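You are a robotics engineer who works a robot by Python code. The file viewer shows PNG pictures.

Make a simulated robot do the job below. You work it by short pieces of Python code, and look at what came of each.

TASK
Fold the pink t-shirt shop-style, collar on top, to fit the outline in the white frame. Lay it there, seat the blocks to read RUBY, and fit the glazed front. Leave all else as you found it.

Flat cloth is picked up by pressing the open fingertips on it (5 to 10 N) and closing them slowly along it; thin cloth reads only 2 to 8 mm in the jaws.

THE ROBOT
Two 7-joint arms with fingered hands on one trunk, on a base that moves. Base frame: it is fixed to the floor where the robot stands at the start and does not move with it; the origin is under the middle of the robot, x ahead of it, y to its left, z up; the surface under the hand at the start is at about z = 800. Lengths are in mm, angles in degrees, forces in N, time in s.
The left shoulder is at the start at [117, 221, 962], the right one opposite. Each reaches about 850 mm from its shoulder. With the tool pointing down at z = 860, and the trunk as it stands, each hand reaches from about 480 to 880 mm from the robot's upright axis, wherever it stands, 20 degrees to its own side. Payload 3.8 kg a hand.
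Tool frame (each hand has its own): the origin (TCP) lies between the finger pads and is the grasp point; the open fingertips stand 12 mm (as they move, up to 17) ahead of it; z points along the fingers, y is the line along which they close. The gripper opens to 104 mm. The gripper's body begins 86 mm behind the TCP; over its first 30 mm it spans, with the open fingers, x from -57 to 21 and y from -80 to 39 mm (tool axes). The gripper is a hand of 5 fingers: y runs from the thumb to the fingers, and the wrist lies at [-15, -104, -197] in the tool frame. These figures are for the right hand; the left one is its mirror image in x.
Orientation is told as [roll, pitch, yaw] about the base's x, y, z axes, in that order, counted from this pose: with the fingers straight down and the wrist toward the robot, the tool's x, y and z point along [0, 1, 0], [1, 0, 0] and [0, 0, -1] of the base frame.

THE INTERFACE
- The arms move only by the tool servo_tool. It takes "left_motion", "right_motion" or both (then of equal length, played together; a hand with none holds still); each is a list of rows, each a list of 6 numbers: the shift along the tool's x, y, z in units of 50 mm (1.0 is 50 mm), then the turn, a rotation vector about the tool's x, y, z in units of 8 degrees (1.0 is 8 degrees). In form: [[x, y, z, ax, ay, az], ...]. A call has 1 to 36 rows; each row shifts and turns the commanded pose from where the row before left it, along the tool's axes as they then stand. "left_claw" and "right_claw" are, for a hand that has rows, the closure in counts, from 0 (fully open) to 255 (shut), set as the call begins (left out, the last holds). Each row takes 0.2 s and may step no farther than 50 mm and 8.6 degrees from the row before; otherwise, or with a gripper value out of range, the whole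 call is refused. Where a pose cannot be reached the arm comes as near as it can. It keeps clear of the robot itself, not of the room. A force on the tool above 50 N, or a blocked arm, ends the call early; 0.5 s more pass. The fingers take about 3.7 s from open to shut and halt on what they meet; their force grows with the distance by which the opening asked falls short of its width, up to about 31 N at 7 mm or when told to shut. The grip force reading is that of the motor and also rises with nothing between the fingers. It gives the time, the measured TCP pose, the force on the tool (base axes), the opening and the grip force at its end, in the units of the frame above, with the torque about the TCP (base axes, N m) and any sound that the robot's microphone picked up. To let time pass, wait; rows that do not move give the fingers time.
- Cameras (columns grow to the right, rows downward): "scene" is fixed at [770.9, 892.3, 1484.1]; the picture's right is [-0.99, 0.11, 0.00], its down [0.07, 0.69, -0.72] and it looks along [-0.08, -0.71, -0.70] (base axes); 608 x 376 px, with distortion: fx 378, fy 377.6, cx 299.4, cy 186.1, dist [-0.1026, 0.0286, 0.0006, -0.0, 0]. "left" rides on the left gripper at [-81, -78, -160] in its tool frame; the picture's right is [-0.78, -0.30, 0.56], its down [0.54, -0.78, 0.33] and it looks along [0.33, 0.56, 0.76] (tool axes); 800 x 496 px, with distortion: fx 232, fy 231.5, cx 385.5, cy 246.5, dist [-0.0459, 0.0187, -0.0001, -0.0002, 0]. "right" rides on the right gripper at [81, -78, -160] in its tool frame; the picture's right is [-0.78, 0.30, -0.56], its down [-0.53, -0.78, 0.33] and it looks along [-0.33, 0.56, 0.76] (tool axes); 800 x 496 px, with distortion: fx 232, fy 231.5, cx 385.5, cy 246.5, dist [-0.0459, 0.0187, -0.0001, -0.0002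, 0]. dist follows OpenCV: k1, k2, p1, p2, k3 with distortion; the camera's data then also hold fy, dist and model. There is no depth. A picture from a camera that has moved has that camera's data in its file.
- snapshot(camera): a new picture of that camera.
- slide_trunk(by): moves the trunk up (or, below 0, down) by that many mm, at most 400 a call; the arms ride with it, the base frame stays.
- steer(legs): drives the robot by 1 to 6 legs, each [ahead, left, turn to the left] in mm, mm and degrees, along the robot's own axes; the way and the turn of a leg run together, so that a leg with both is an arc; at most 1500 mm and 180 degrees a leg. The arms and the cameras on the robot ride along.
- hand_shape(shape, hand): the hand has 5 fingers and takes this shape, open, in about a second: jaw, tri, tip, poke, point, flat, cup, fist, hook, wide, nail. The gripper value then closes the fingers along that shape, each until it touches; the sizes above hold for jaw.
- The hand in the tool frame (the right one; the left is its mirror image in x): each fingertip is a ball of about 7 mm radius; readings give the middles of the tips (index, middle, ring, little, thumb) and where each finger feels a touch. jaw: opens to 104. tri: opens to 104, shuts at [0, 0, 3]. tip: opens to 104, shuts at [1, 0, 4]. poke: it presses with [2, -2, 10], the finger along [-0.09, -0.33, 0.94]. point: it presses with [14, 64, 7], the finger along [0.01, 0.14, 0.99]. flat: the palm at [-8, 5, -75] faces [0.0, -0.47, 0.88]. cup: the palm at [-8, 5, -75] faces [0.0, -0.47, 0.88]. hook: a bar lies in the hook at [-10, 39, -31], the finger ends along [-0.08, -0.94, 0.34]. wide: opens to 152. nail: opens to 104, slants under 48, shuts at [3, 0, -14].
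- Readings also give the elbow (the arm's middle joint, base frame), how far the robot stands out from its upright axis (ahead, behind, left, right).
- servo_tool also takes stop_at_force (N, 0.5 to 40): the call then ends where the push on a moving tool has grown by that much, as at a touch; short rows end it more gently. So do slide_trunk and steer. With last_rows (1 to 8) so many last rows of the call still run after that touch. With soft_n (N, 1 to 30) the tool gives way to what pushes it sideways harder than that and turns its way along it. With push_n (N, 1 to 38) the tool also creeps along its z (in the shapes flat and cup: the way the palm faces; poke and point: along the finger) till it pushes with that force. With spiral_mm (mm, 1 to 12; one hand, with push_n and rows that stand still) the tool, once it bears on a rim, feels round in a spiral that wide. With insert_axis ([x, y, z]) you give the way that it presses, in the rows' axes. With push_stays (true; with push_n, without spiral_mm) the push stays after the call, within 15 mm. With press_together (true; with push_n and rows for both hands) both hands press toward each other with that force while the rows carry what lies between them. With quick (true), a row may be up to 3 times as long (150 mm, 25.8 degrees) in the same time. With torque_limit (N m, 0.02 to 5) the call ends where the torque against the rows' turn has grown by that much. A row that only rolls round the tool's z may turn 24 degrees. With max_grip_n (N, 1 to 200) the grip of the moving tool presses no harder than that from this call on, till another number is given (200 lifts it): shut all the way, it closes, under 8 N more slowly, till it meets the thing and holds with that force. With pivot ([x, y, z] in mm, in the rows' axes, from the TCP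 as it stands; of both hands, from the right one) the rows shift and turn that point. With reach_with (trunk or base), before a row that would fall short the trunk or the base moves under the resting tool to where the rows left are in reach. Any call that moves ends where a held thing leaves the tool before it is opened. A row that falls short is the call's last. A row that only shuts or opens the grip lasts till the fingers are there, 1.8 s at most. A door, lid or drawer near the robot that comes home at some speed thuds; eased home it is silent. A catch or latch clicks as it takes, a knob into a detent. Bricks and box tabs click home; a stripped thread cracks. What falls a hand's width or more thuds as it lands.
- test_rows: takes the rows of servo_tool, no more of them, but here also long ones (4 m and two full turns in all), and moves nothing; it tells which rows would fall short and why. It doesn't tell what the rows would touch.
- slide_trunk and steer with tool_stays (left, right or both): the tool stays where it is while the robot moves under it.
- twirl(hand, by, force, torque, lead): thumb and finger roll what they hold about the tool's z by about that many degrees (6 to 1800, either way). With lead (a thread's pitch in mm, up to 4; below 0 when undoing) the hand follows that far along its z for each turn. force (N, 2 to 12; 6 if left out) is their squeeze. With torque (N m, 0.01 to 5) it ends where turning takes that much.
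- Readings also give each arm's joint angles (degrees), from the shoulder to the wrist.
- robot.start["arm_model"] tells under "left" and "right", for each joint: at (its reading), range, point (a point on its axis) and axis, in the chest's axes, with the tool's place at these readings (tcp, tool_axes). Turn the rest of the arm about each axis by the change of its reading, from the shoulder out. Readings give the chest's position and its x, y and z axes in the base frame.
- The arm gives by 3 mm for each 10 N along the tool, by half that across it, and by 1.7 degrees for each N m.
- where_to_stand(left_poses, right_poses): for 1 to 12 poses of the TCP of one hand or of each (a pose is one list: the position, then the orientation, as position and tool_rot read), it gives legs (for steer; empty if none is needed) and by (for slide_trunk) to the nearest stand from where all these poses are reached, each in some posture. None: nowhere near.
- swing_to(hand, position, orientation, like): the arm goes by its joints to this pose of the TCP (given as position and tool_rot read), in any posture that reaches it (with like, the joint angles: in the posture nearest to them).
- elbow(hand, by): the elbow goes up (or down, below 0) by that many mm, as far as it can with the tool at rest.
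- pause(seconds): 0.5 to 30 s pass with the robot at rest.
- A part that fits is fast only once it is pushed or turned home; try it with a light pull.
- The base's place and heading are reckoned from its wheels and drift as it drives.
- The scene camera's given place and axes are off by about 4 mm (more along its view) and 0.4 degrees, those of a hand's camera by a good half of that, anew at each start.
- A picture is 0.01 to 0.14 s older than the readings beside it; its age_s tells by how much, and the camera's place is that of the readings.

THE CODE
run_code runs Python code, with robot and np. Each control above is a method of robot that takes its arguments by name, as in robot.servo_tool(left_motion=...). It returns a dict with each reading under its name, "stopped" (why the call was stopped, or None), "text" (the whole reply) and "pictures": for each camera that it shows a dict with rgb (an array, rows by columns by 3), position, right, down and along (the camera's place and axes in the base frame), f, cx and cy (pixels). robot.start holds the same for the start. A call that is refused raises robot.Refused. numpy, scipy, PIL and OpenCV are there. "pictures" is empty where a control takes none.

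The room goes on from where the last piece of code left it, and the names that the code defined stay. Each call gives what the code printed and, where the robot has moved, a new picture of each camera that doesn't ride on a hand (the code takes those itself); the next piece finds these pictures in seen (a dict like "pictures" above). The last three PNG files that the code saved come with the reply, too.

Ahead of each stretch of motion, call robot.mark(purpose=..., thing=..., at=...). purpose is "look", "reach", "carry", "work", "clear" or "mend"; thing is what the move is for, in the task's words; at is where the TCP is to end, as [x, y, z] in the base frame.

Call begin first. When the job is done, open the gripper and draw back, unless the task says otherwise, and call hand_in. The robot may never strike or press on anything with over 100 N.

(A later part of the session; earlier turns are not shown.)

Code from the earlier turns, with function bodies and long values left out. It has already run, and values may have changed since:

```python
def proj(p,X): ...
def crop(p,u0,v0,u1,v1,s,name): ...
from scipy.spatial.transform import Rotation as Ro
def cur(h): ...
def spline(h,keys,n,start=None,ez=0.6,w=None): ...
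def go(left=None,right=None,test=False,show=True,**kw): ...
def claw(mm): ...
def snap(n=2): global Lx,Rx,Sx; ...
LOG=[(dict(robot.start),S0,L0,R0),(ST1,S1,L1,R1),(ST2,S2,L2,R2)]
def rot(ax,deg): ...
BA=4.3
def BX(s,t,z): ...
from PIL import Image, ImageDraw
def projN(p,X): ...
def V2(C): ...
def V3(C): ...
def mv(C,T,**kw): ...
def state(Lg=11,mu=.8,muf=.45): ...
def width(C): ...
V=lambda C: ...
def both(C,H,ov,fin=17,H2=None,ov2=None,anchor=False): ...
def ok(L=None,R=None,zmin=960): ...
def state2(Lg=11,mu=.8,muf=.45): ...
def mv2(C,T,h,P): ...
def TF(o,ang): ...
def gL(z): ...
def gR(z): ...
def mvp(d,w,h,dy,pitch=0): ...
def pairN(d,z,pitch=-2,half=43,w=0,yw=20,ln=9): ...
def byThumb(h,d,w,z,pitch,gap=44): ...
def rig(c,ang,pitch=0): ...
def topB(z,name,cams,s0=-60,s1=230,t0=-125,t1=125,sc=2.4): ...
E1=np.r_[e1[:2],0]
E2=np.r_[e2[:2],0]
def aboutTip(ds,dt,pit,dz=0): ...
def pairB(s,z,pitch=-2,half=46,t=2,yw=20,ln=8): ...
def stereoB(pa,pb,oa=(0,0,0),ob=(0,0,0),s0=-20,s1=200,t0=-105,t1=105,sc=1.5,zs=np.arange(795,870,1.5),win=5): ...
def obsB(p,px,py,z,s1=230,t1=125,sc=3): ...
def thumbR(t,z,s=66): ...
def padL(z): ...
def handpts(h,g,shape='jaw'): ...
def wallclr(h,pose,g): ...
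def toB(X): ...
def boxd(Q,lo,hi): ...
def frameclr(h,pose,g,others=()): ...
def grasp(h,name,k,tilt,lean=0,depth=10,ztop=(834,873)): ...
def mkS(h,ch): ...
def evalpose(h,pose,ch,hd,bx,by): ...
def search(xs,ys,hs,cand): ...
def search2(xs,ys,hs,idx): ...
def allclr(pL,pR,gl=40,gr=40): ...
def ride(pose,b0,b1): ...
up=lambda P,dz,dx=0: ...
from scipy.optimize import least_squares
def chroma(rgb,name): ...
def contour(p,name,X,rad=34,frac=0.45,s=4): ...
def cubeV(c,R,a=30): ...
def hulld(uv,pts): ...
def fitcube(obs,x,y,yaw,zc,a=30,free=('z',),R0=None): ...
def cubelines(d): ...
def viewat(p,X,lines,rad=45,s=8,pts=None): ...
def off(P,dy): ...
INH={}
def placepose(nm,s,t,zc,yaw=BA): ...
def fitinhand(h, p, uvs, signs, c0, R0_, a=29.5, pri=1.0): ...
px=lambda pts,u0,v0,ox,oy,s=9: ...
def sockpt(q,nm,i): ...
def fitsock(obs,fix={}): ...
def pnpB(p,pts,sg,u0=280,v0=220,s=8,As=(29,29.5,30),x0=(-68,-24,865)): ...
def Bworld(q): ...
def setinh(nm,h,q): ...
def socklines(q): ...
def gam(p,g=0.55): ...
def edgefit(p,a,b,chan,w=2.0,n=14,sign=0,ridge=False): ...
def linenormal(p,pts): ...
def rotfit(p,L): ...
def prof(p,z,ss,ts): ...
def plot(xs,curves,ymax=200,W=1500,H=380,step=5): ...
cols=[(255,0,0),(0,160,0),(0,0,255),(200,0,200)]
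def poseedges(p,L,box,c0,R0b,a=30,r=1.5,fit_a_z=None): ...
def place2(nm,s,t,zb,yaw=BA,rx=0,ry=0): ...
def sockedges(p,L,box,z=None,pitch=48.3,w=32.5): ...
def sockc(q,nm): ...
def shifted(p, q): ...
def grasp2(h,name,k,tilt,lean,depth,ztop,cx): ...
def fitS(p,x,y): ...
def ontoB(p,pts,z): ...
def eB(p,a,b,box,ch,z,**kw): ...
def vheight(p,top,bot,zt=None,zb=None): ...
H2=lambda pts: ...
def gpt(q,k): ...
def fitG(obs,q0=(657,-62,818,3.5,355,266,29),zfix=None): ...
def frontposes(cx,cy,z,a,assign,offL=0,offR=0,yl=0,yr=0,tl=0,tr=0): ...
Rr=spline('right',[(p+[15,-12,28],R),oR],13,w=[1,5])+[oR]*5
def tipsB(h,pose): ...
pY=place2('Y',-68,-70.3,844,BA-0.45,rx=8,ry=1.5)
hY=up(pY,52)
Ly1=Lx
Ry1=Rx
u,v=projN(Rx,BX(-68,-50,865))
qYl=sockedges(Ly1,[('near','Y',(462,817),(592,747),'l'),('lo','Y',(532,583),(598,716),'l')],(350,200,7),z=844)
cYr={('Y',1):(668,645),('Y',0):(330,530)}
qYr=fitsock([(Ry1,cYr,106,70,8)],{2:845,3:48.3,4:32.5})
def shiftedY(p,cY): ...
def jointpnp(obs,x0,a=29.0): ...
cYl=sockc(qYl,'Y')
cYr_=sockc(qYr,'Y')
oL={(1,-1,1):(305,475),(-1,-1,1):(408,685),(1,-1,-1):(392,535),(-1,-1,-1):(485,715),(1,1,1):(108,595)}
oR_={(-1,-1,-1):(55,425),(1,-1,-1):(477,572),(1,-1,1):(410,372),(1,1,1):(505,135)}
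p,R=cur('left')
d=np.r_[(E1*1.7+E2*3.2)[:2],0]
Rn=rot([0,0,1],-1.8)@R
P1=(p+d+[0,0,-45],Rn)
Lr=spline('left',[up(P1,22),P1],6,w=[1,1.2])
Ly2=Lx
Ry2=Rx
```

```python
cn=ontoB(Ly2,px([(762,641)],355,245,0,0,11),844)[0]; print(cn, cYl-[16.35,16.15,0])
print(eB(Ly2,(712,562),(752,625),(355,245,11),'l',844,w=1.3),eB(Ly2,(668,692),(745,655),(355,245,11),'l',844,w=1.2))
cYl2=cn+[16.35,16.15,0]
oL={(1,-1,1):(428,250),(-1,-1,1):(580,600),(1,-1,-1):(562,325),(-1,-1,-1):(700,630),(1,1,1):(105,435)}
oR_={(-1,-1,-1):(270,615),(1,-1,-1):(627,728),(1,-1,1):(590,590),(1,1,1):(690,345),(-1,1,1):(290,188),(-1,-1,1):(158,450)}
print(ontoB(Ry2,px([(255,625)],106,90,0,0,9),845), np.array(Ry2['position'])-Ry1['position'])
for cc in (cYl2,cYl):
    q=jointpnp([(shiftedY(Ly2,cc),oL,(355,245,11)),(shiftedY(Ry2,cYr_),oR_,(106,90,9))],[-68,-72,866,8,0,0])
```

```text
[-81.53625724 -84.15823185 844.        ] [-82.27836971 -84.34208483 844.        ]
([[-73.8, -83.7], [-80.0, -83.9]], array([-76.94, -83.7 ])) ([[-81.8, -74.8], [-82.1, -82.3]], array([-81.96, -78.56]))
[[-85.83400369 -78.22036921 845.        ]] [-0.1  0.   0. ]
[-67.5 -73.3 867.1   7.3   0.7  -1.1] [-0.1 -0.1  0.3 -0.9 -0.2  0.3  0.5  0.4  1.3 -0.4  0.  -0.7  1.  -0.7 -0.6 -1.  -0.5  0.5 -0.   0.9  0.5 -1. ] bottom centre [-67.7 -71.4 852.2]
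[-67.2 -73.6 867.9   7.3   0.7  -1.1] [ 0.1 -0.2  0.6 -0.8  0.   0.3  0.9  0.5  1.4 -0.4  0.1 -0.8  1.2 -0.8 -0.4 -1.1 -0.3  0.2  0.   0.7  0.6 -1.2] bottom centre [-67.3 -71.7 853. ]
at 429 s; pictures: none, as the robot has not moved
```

```python
p,R=cur('left'); d=np.r_[(E1*-0.4)[:2],0]
Lr=[(p+d+[0,0,-1.6*i],R) for i in range(1,10)]
robot.mark(purpose='carry',thing='block Y',at=(p+d+[0,0,-9]).round().tolist())
go(Lr,None,stop_at_force=4)
snap(24); Ly3=Lx; Ry3=Rx
crop(gam(Lx,0.6),355,245,455,345,9,'l.png'); crop(gam(Rx,0.6),106,90,226,210,8,'r.png')
```

```text
t 430.9 stopped: stopped in row 5 (left hand): the force on the tool changed by as much as was asked; the commanded pose now lies on the row's line, as far along as the tool got
  left [530.1, 135.2, 872.2] [0.3, 6.9, 2.2] F [0.5, -0.1, -0.8] gap 24.4 gf 18.2 el [418.0, 474.2, 1089.9] q [140.5, -4.0, -93.1, 88.7, 87.8, -87.4, 93.0]
  right [725.8, 25.7, 949.2] [0.2, 0.1, 72.3] F [-0.9, 0.5, -0.1] gap 45.5 gf 0.0 el [414.0, -89.9, 1000.9] q [120.0, 40.8, -62.3, 49.9, 105.4, -98.7, -53.5]
 extra {'left_touch': [[-5.9, 14.1, 4.5], [10.4, 13.3, 4.1], None, None, [0.3, -15.5, 1.9]], "left joints allow a turn about the tool's z of": [160.0, -50.0], 'stops so far': 1, 'stopped in row 5 (left hand)': "the force on the tool changed by as much as was asked; the commanded pose now lies on the row's line, as far along as the tool got"}
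at 431 s; pictures: scene, l.png, r.png
```

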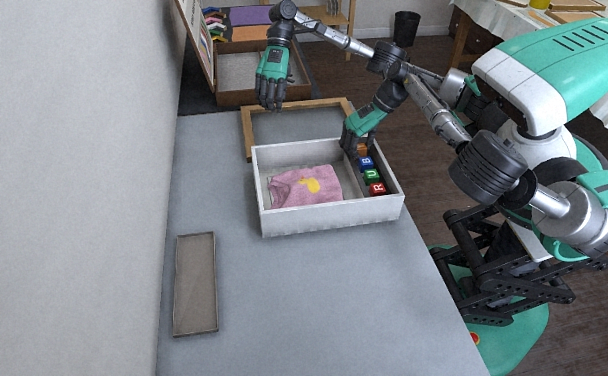

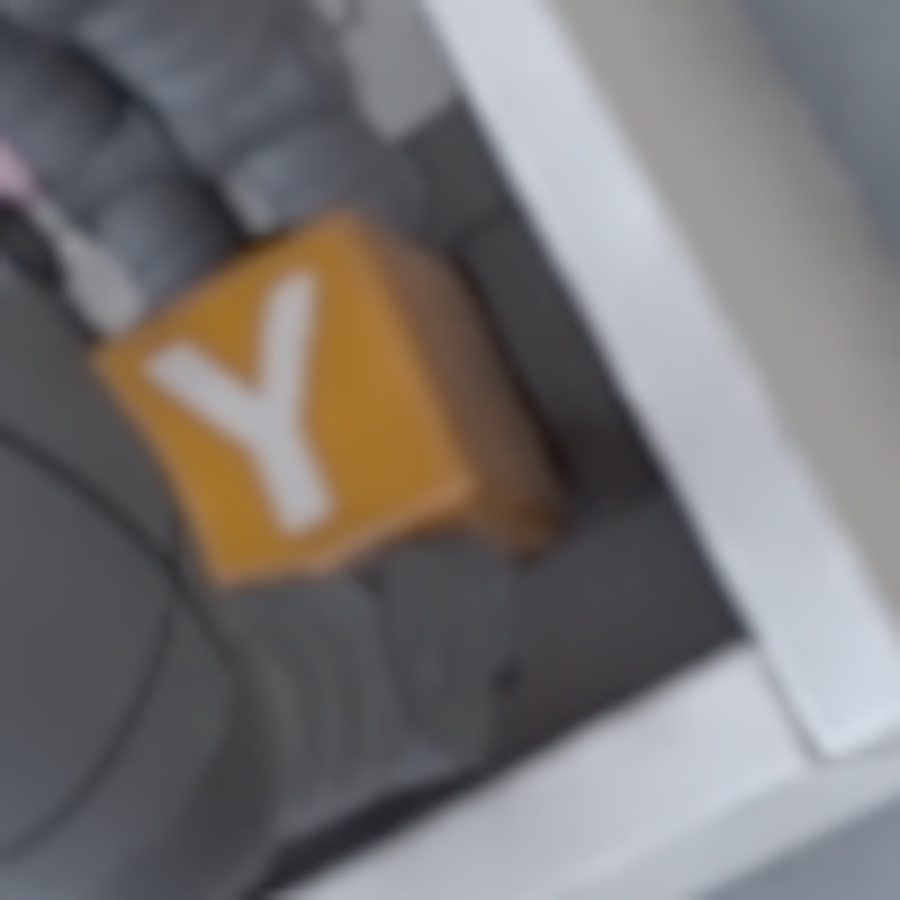

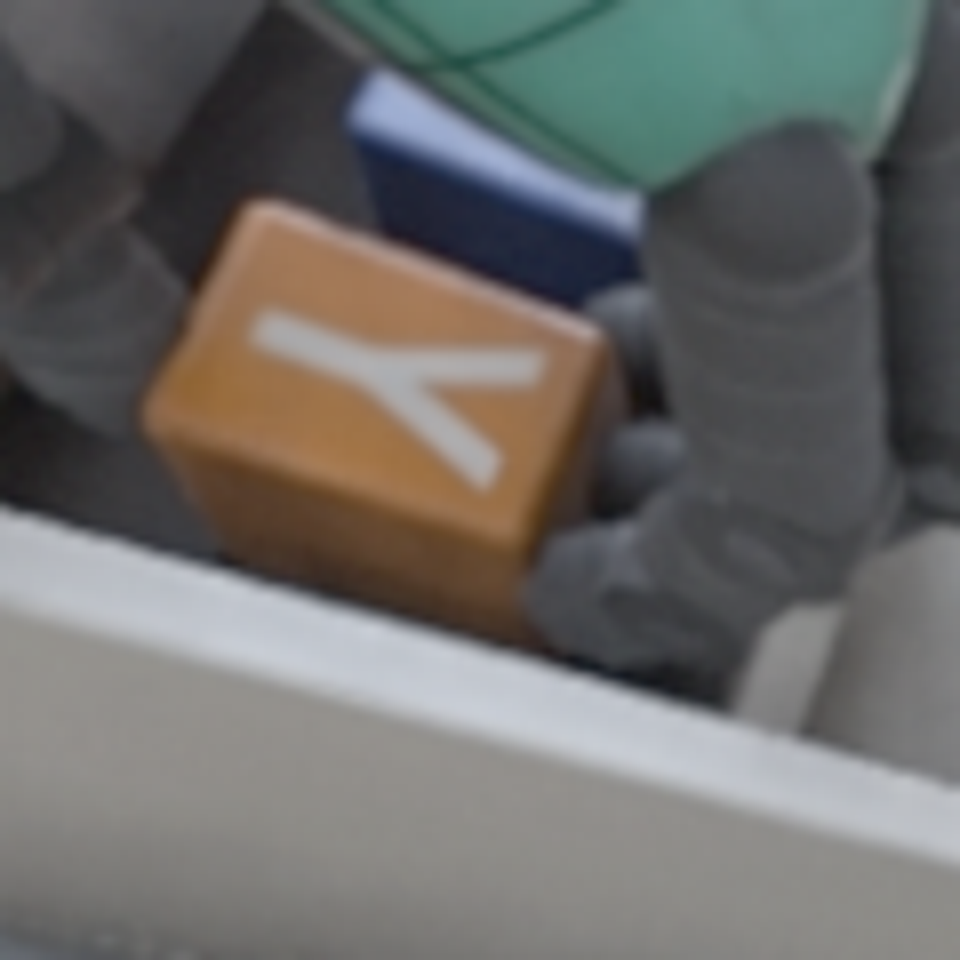

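```python
crop(gam(Ly3,0.45),395,262,435,322,20,'l.png')
oL={(1,-1,1):(350,205),(-1,-1,1):(475,492),(1,-1,-1):(452,270),(-1,-1,-1):(568,522),(1,1,1):(88,357)}
oR_={(-1,-1,-1):(238,570),(1,-1,1):(520,552),(1,1,1):(607,330),(-1,1,1):(256,193),(-1,-1,1):(138,420)}
q=jointpnp([(shiftedY(Ly3,cYl2),oL,(355,245,9)),(shiftedY(Ry3,cYr_),oR_,(106,90,8))],[-68,-72,866,8,0,0])
ss=np.arange(-100,-35,0.2); ims=[]
for p_ in (shiftedY(Ly2,cYl2),shiftedY(Ly3,cYl2)):
    C=[]
    for t,c in zip((-83,-80,-92),cols):
        P=prof(p_,847,ss,[t-.7,t,t+.7]).mean(1); C+=[(P[:,2]*2,c),((P[:,0]-P[:,2])*2+20,c)]
    ims.append(plot(ss,C,200,H=300,step=2))
ts=np.arange(-105,-60,0.2)
for p_ in (shiftedY(Ly2,cYl2),shiftedY(Ly3,cYl2)):
    C=[]
    for s,c in zip((-79,-70,-58),cols):
        P=prof(p_,847,[s-1,s,s+1],ts).mean(0); C+=[(P[:,2]*2,c),((P[:,0]-P[:,2])*2+20,c)]
    ims.append(plot(ts,C,200,H=300,step=2))
Image.fromarray(np.vstack(ims)).save('p.png')
```

```text
[-68.4 -73.1 863.    8.5   0.6  -1.2] [-0.   0.1  0.3 -0.8  0.1  0.3  0.5  0.   0.9 -0.5  0.5 -1.4 -0.6 -1.6 -0.6  0.2 -0.1  0.8  1.  -0.2] bottom centre [-68.6 -70.9 848.2]
at 431 s; pictures: l.png, p.png
```

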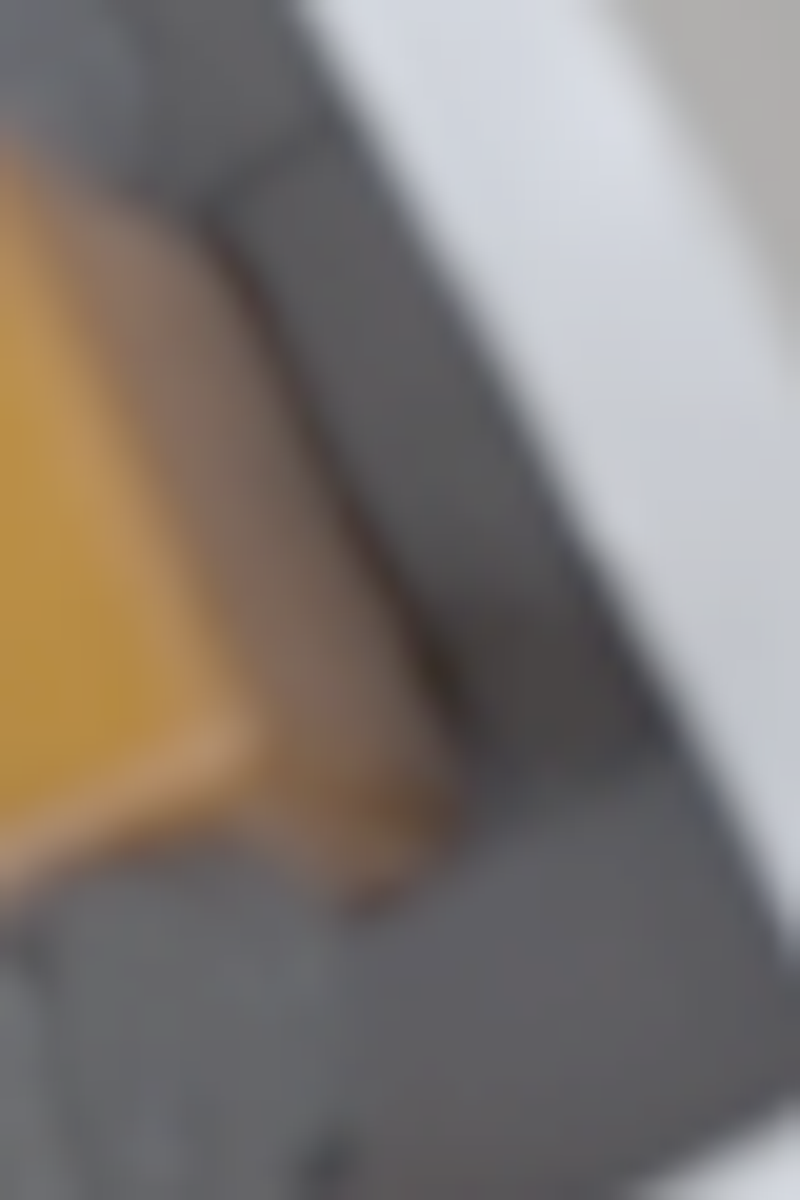

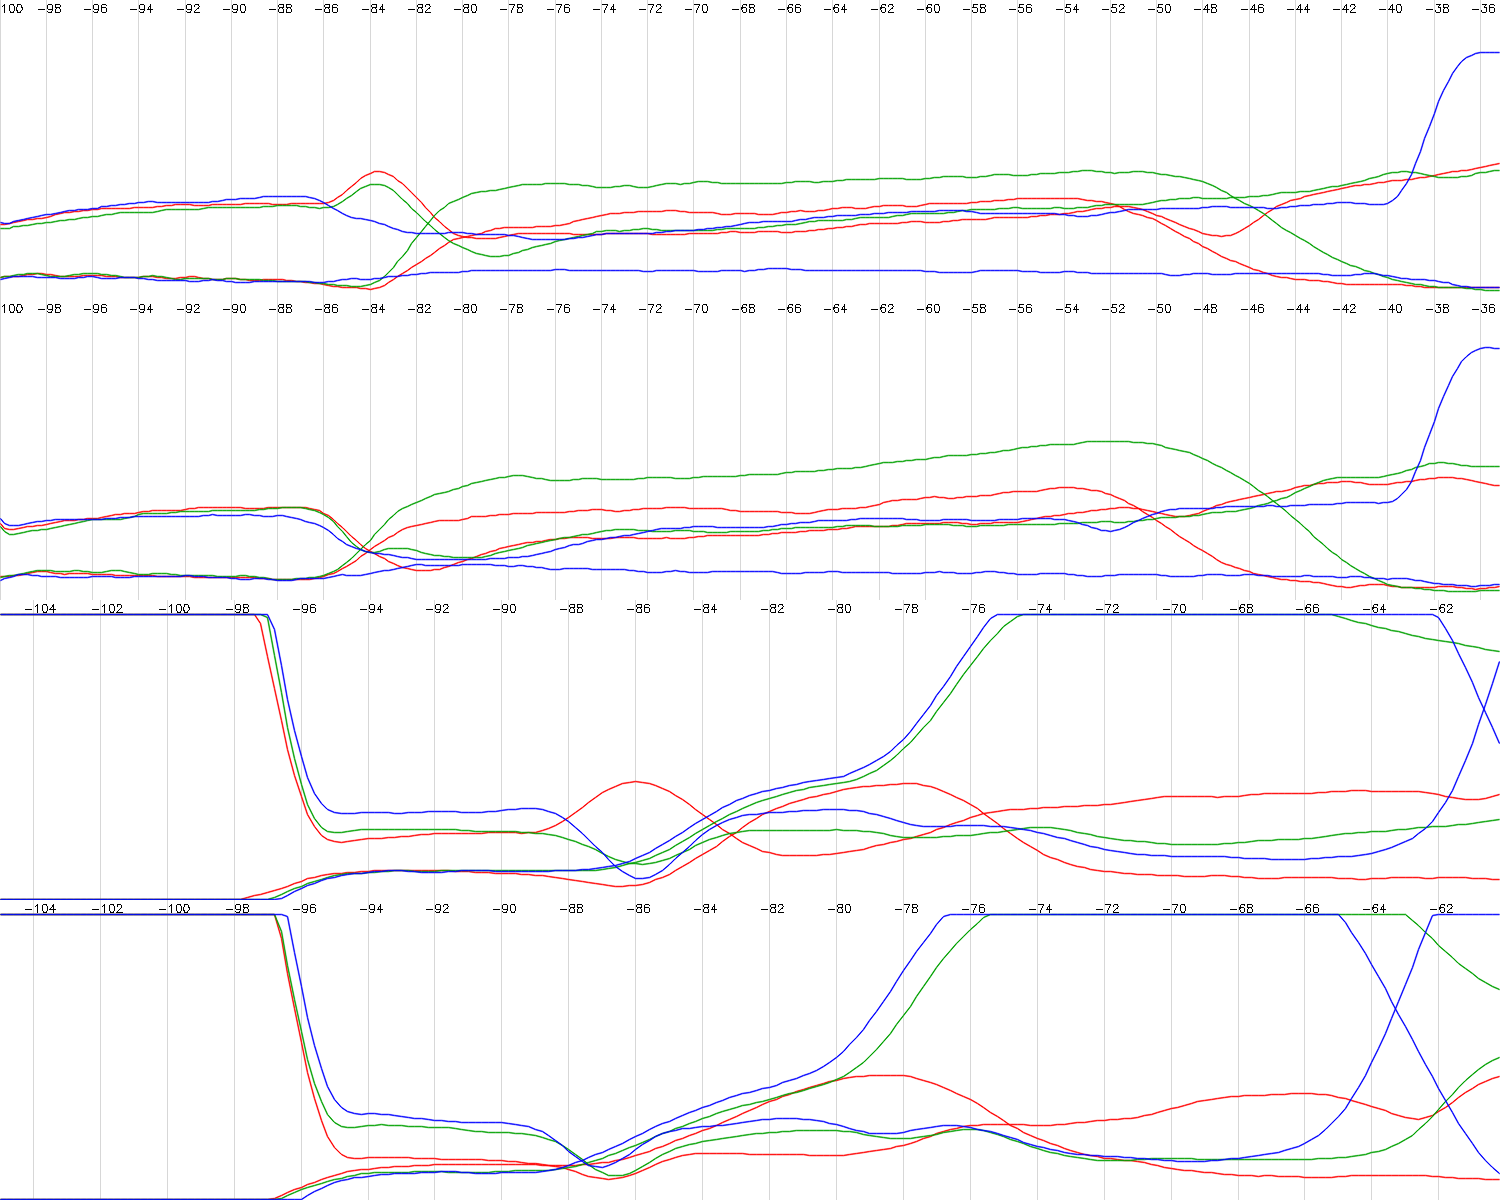

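```python
p,R=cur('left'); d=np.r_[(E1*1.3+E2*-0.3)[:2],0]
Lr=[(p+d+[0,0,0.8],R)]+[(p+d+[0,0,0.8-1.5*i],R) for i in range(1,8)]
robot.mark(purpose='work',thing='block Y',at=(p+d+[0,0,-5]).round().tolist())
go(Lr,None,stop_at_force=4)
snap(24); Ly4=Lx; Ry4=Rx
crop(gam(Lx,0.6),355,245,455,345,9,'l.png'); crop(gam(Rx,0.6),106,90,226,210,8,'r.png')
```

```text
t 433.0 stopped: stopped in row 8 (left hand): the force on the tool changed by as much as was asked; the commanded pose now lies on the row's line, as far along as the tool got
  left [532.1, 135.7, 867.4] [0.2, 6.9, 2.2] F [-1.0, 0.1, 1.7] gap 24.4 gf 17.9 el [419.9, 473.9, 1088.0] q [139.8, -3.9, -93.5, 88.9, 87.1, -87.0, 93.2]
  right [725.7, 25.8, 949.1] [0.2, 0.1, 72.3] F [-0.8, 0.3, 0.2] gap 45.5 gf 0.1 el [414.0, -89.9, 1000.9] q [119.8, 40.8, -62.3, 49.9, 105.4, -98.6, -53.6]
 extra {'left_touch': [[-6.5, 13.2, 4.4], [11.4, 14.2, 4.0], None, None, [0.3, -16.0, 1.6]], "left joints allow a turn about the tool's z of": [160.0, -50.0], 'stops so far': 1, 'stopped in row 8 (left hand)': "the force on the tool changed by as much as was asked; the commanded pose now lies on the row's line, as far along as the tool got"}
at 433 s; pictures: scene, l.png, r.png
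```

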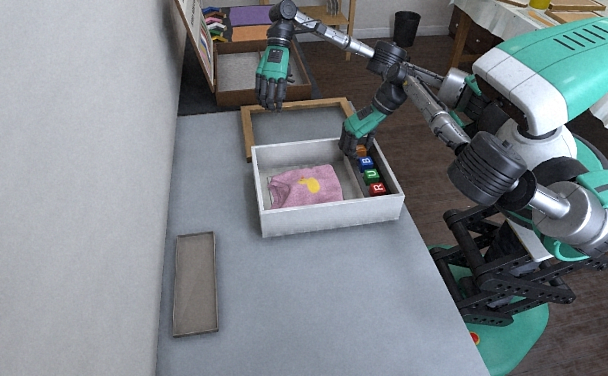

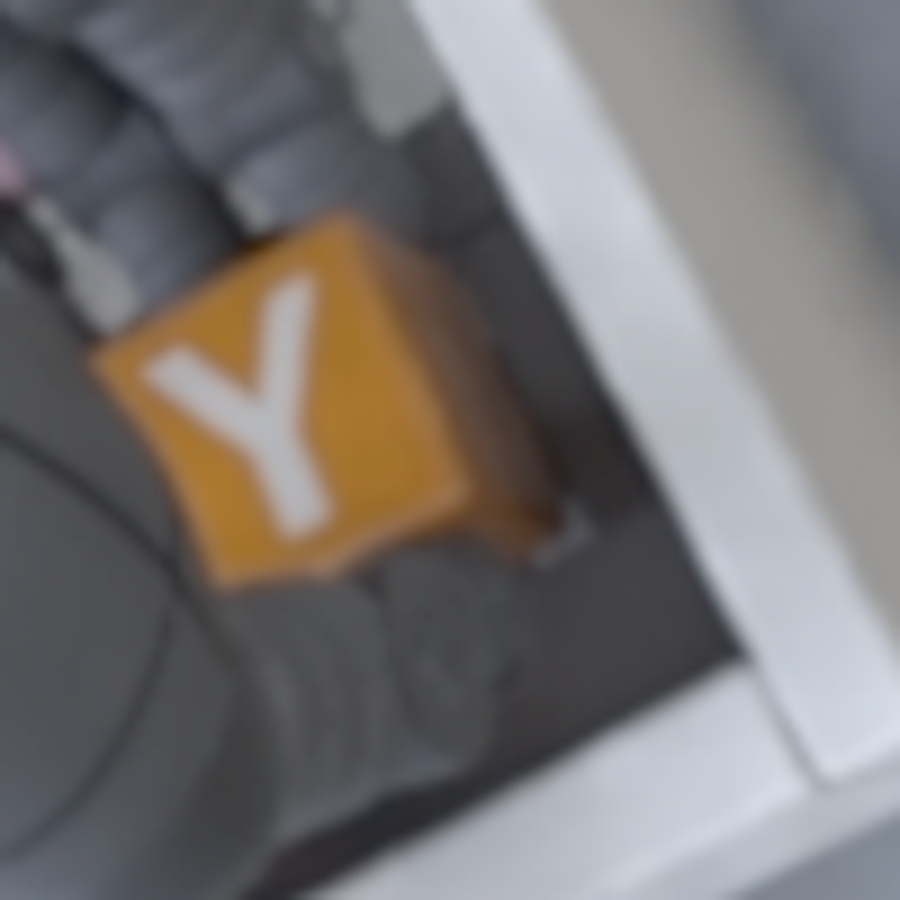

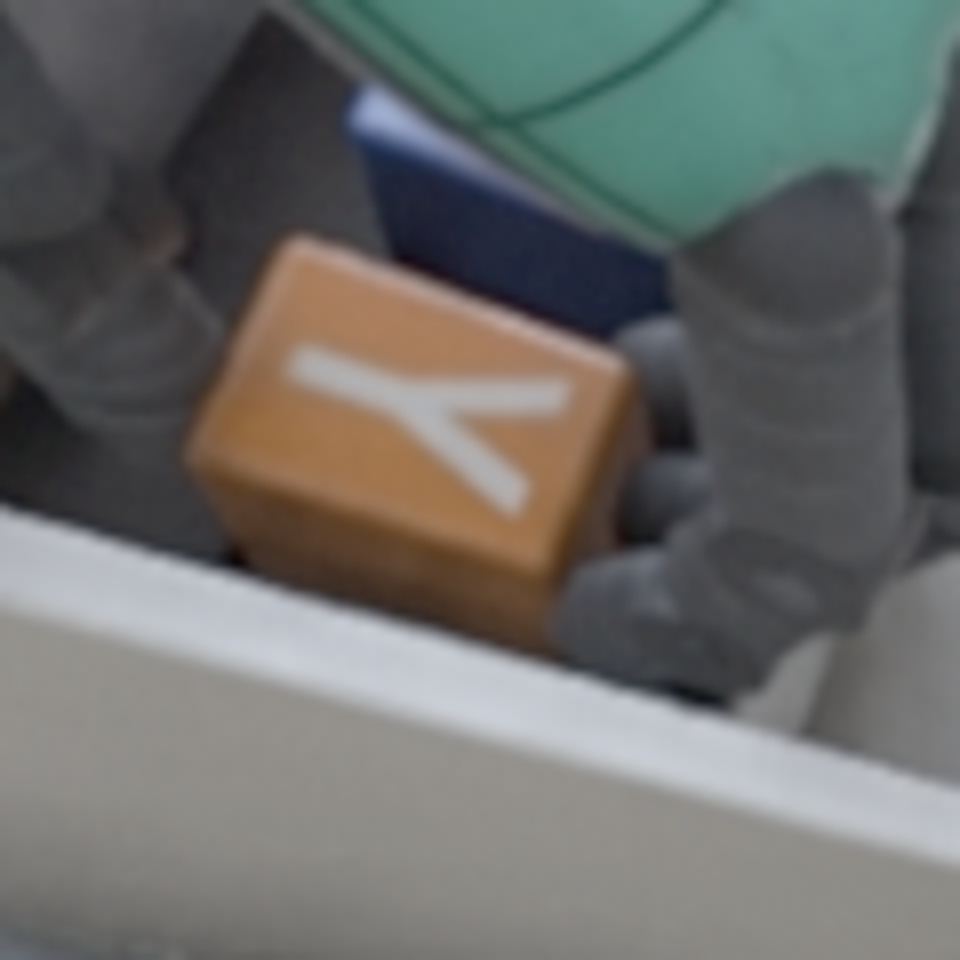

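```python
oL={(1,-1,1):(348,208),(-1,-1,1):(472,495),(1,-1,-1):(450,275),(-1,-1,-1):(562,522),(1,1,1):(88,360)}
oR_={(1,-1,1):(548,580),(1,1,1):(635,362),(-1,1,1):(297,230),(-1,-1,1):(183,457)}
q=jointpnp([(shiftedY(Ly4,cYl2),oL,(355,245,9)),(shiftedY(Ry4,cYr_),oR_,(106,90,8))],[-68,-72,862,8,0,0])
R_=Ro.from_rotvec(np.radians(q[3:])).as_matrix(); print((q[:3]+np.array([(-1,-1,-1),(-1,1,-1),(1,1,-1),(1,-1,-1)])*15@R_.T).round(1))
```

```text
[-66.4 -71.9 858.2   9.8   0.2  -1.6] [ 0.3  0.1  0.5 -0.6 -0.3  0.2  0.3  0.6  0.6 -0.9 -0.4 -1.6 -0.5 -0.1  0.   0.7  1.1 -0.6] bottom centre [-66.5 -69.3 843.5]
[[-81.9 -83.7 841. ]
 [-81.  -54.1 846.1]
 [-51.  -55.  845.9]
 [-51.9 -84.5 840.8]]
at 433 s; pictures: none, as the robot has not moved
```

```python
p,R=cur('left'); d=np.r_[(E1*-0.7+E2*-2.4)[:2],0]
Lr=[(p+d*0.5+[0,0,1.6],R),(p+d+[0,0,1.6],R)]+[(p+d+[0,0,1.6-1.4*i],R) for i in range(1,6)]
robot.mark(purpose='work',thing='block Y',at=(p+d+[0,0,-2]).round().tolist())
go(Lr,None,stop_at_force=4)
snap(24); Ly5=Lx; Ry5=Rx
crop(gam(Lx,0.6),355,245,455,345,9,'l.png'); crop(gam(Rx,0.6),106,90,226,210,8,'r.png')
```

```text
t 434.6 stopped: stopped in row 6 (left hand): the force on the tool changed by as much as was asked; the commanded pose now lies on the row's line, as far along as the tool got
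  left [531.6, 133.6, 867.8] [0.3, 6.9, 2.3] F [-0.3, 1.2, 1.1] gap 24.4 gf 18.1 el [419.9, 472.1, 1086.9] q [139.7, -4.4, -93.4, 88.5, 87.0, -87.2, 93.2]
  right [725.7, 25.9, 949.2] [0.2, 0.1, 72.3] F [-0.8, 0.4, 0.1] gap 45.5 gf 0.0 el [414.0, -89.9, 1000.9] q [119.9, 40.8, -62.3, 49.9, 105.4, -98.6, -53.6]
 extra {'left_touch': [[-5.9, 14.4, 3.8], [11.2, 14.1, 4.3], None, None, [-0.5, -16.5, 1.7]], "left joints allow a turn about the tool's z of": [160.0, -50.0], 'stops so far': 1, 'stopped in row 6 (left hand)': "the force on the tool changed by as much as was asked; the commanded pose now lies on the row's line, as far along as the tool got"}
at 435 s; pictures: scene, l.png, r.png
```

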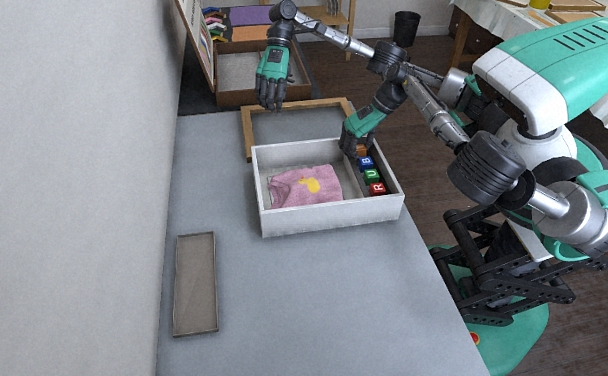

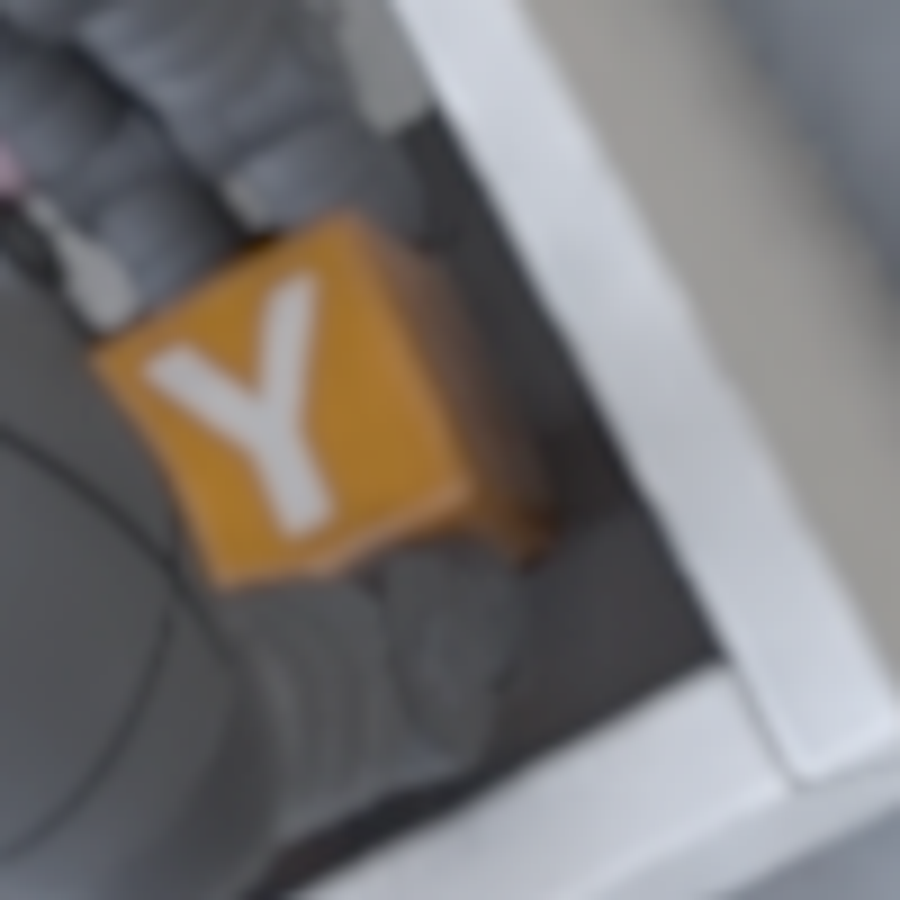

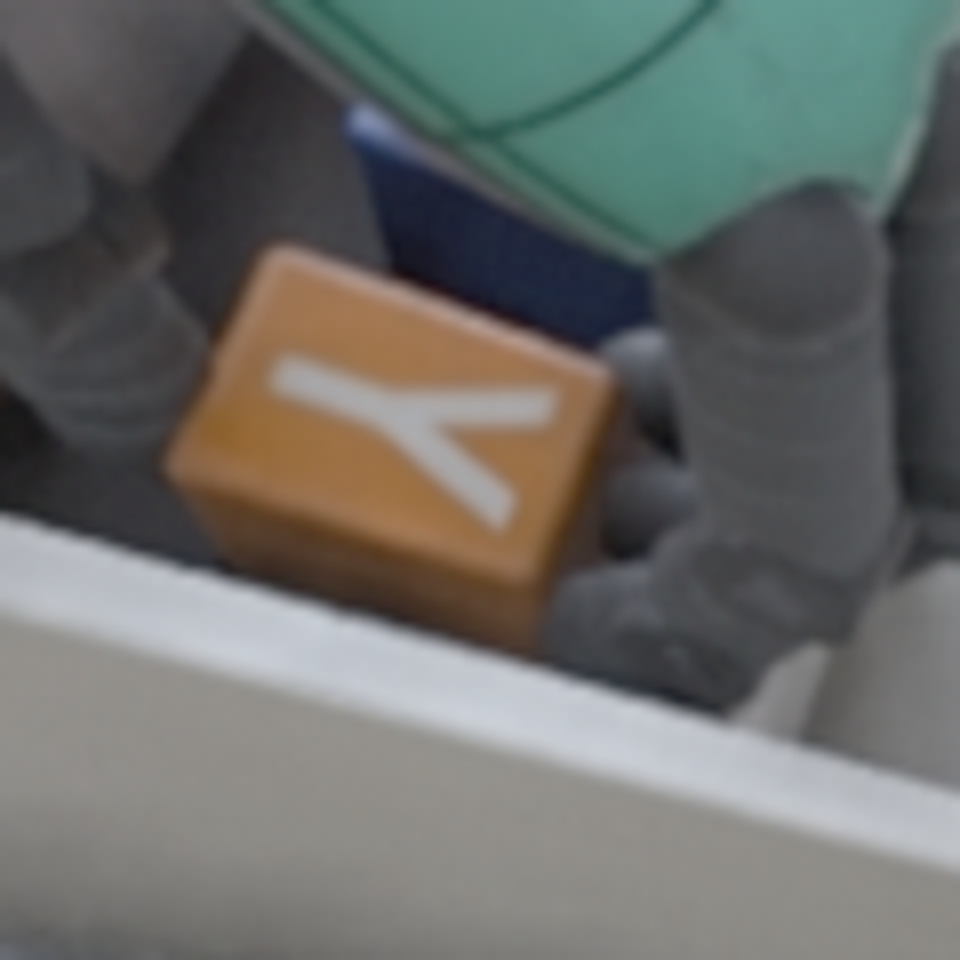

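```python
p,R=cur('left'); d=np.r_[(E1*0.5)[:2],0]
Lr=[(p+d+[0,0,z],R) for z in (0.3,0.5,1.5,6,14,24,35,44)]
robot.mark(purpose='clear',thing='block Y',at=Lr[-1][0].round().tolist())
go(Lr,None,left_claw=claw(33))
snap(24)
crop(gam(Lx,0.6),335,245,475,385,7,'l.png'); crop(gam(Rx,0.6),106,70,246,210,7,'r.png'); crop(Sx,335,125,415,215,11,'s.png')
```

```text
t 437.3 stopped: None
  left [532.0, 132.6, 911.0] [0.3, 7.0, 2.2] F [0.1, 0.2, -0.5] gap 33.7 gf 0.1 el [413.0, 470.0, 1100.1] q [142.1, -4.7, -89.4, 84.4, 89.3, -91.0, 89.3]
  right [725.9, 25.7, 949.1] [0.2, 0.1, 72.3] F [-0.8, 0.4, 0.1] gap 45.5 gf 0.1 el [414.0, -89.9, 1000.9] q [119.9, 40.8, -62.3, 49.9, 105.4, -98.6, -53.6]
 extra {"left joints allow a turn about the tool's z of": [150.0, -40.0], 'stops so far': 1}
at 437 s; pictures: scene, l.png, r.png, s.png
```

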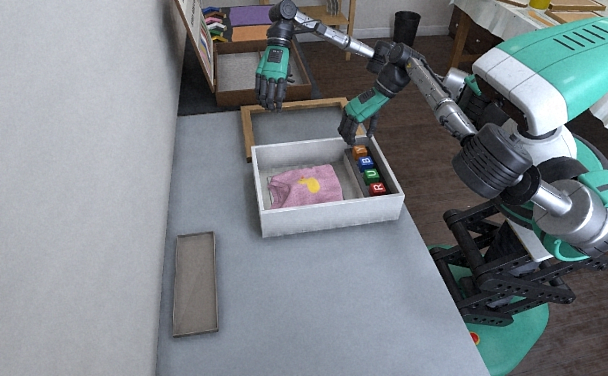

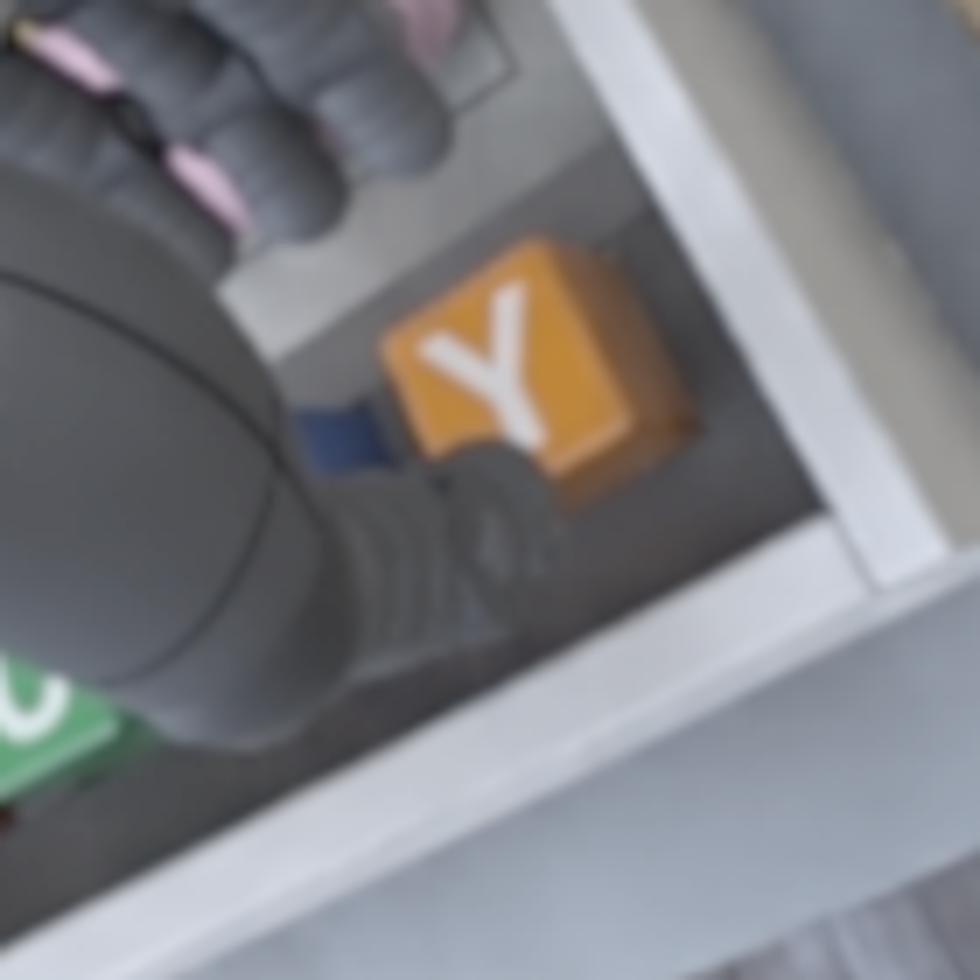

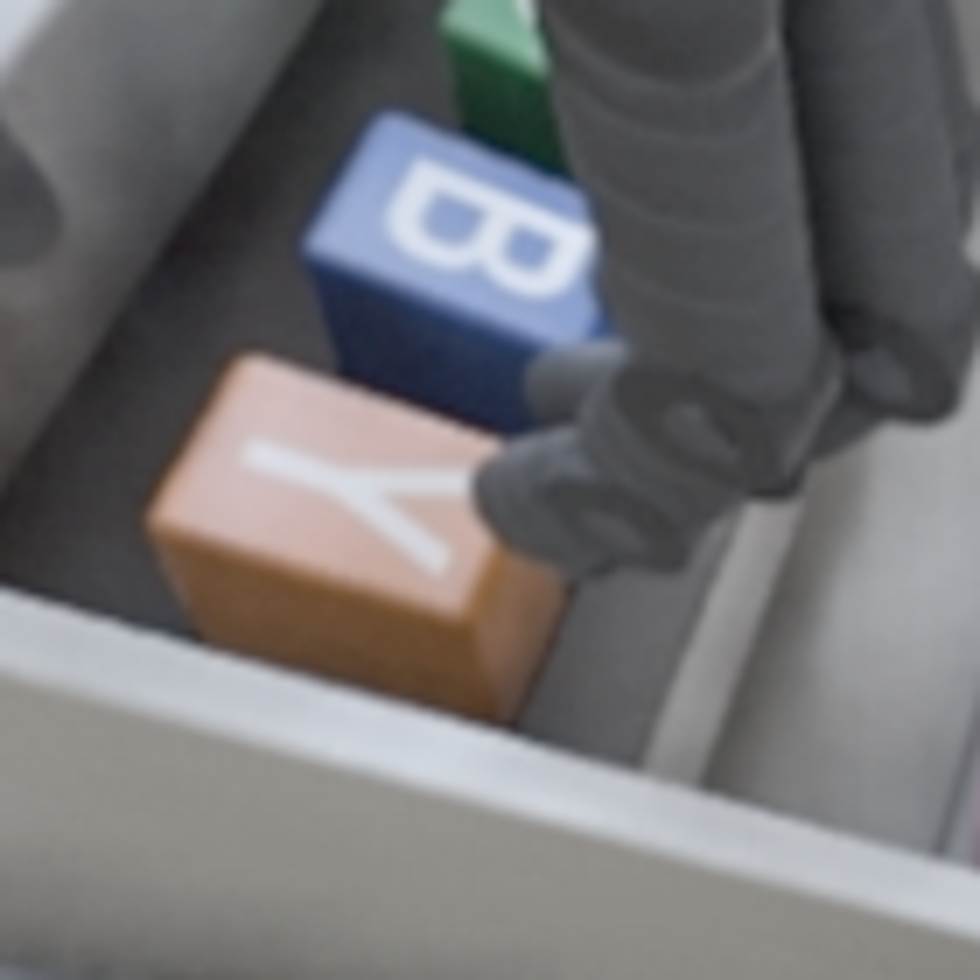

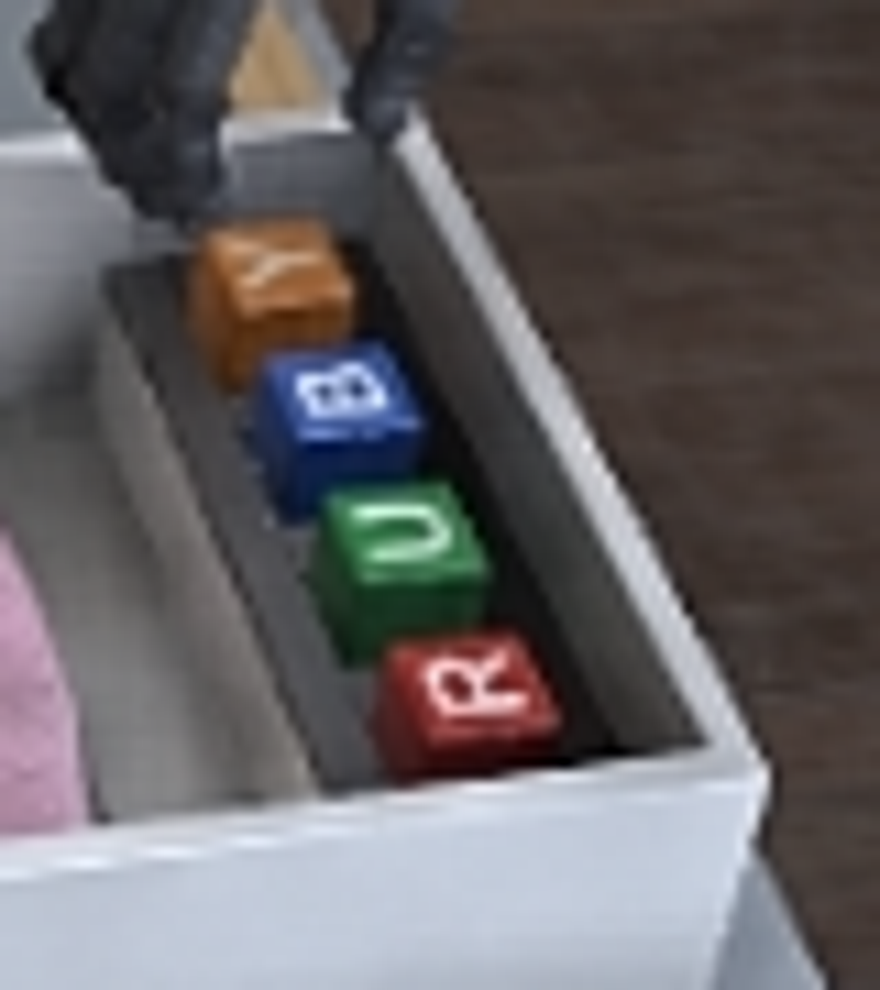

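```python
print(ontoB(Rx,px([(145,522),(245,350),(468,622),(303,250),(385,108),(440,25)],106,70,0,0,7),870).round(1))
oL={(1,-1,1):(540,235),(-1,-1,1):(635,420),(1,1,1):(378,342)}
oR_={(1,-1,1):(470,622),(-1,1,1):(245,350),(-1,-1,1):(145,522)}
q=jointpnp([(shiftedY(Lx,cYl),oL,(335,245,7)),(shiftedY(Rx,cYr_),oR_,(106,70,7))],[-68,-72,857,0,0,0])
print(ontoB(Sx,px([(205,232),(325,218),(355,300),(238,315),(270,355),(385,343),(425,422),(300,440),(330,490),(450,480),(490,570),(362,582),(392,640),(515,630),(560,722),(430,740)],335,125,0,0,11),872).round(0).reshape(4,4,3).mean(1))
Image.fromarray(gam(Rx,0.8)['rgb']).resize((1600,992),Image.BICUBIC).save('r.png')
Image.fromarray(gam(Lx,0.8)['rgb']).resize((1600,992),Image.BICUBIC).save('l.png')
G1=LOG[-1]
```

```text
[[-83.9 -81.4 870. ]
 [-84.  -51.6 870. ]
 [-54.3 -81.6 870. ]
 [-84.  -32.6 870. ]
 [-84.   -3.  870. ]
 [-83.3  16.3 870. ]]
[-68.3 -72.6 857.    1.9   0.8   0.4] [ 0.1  0.2  0.1 -0.1  0.7 -0.4 -0.4 -0.4 -0.2 -0.2  0.8 -0.1] bottom centre [-68.5 -72.1 842. ]
[[-64.25 -66.75 872.  ]
 [-65.5  -20.5  872.  ]
 [-64.25  28.   872.  ]
 [-63.    76.75 872.  ]]
at 437 s; pictures: r.png, l.png
```

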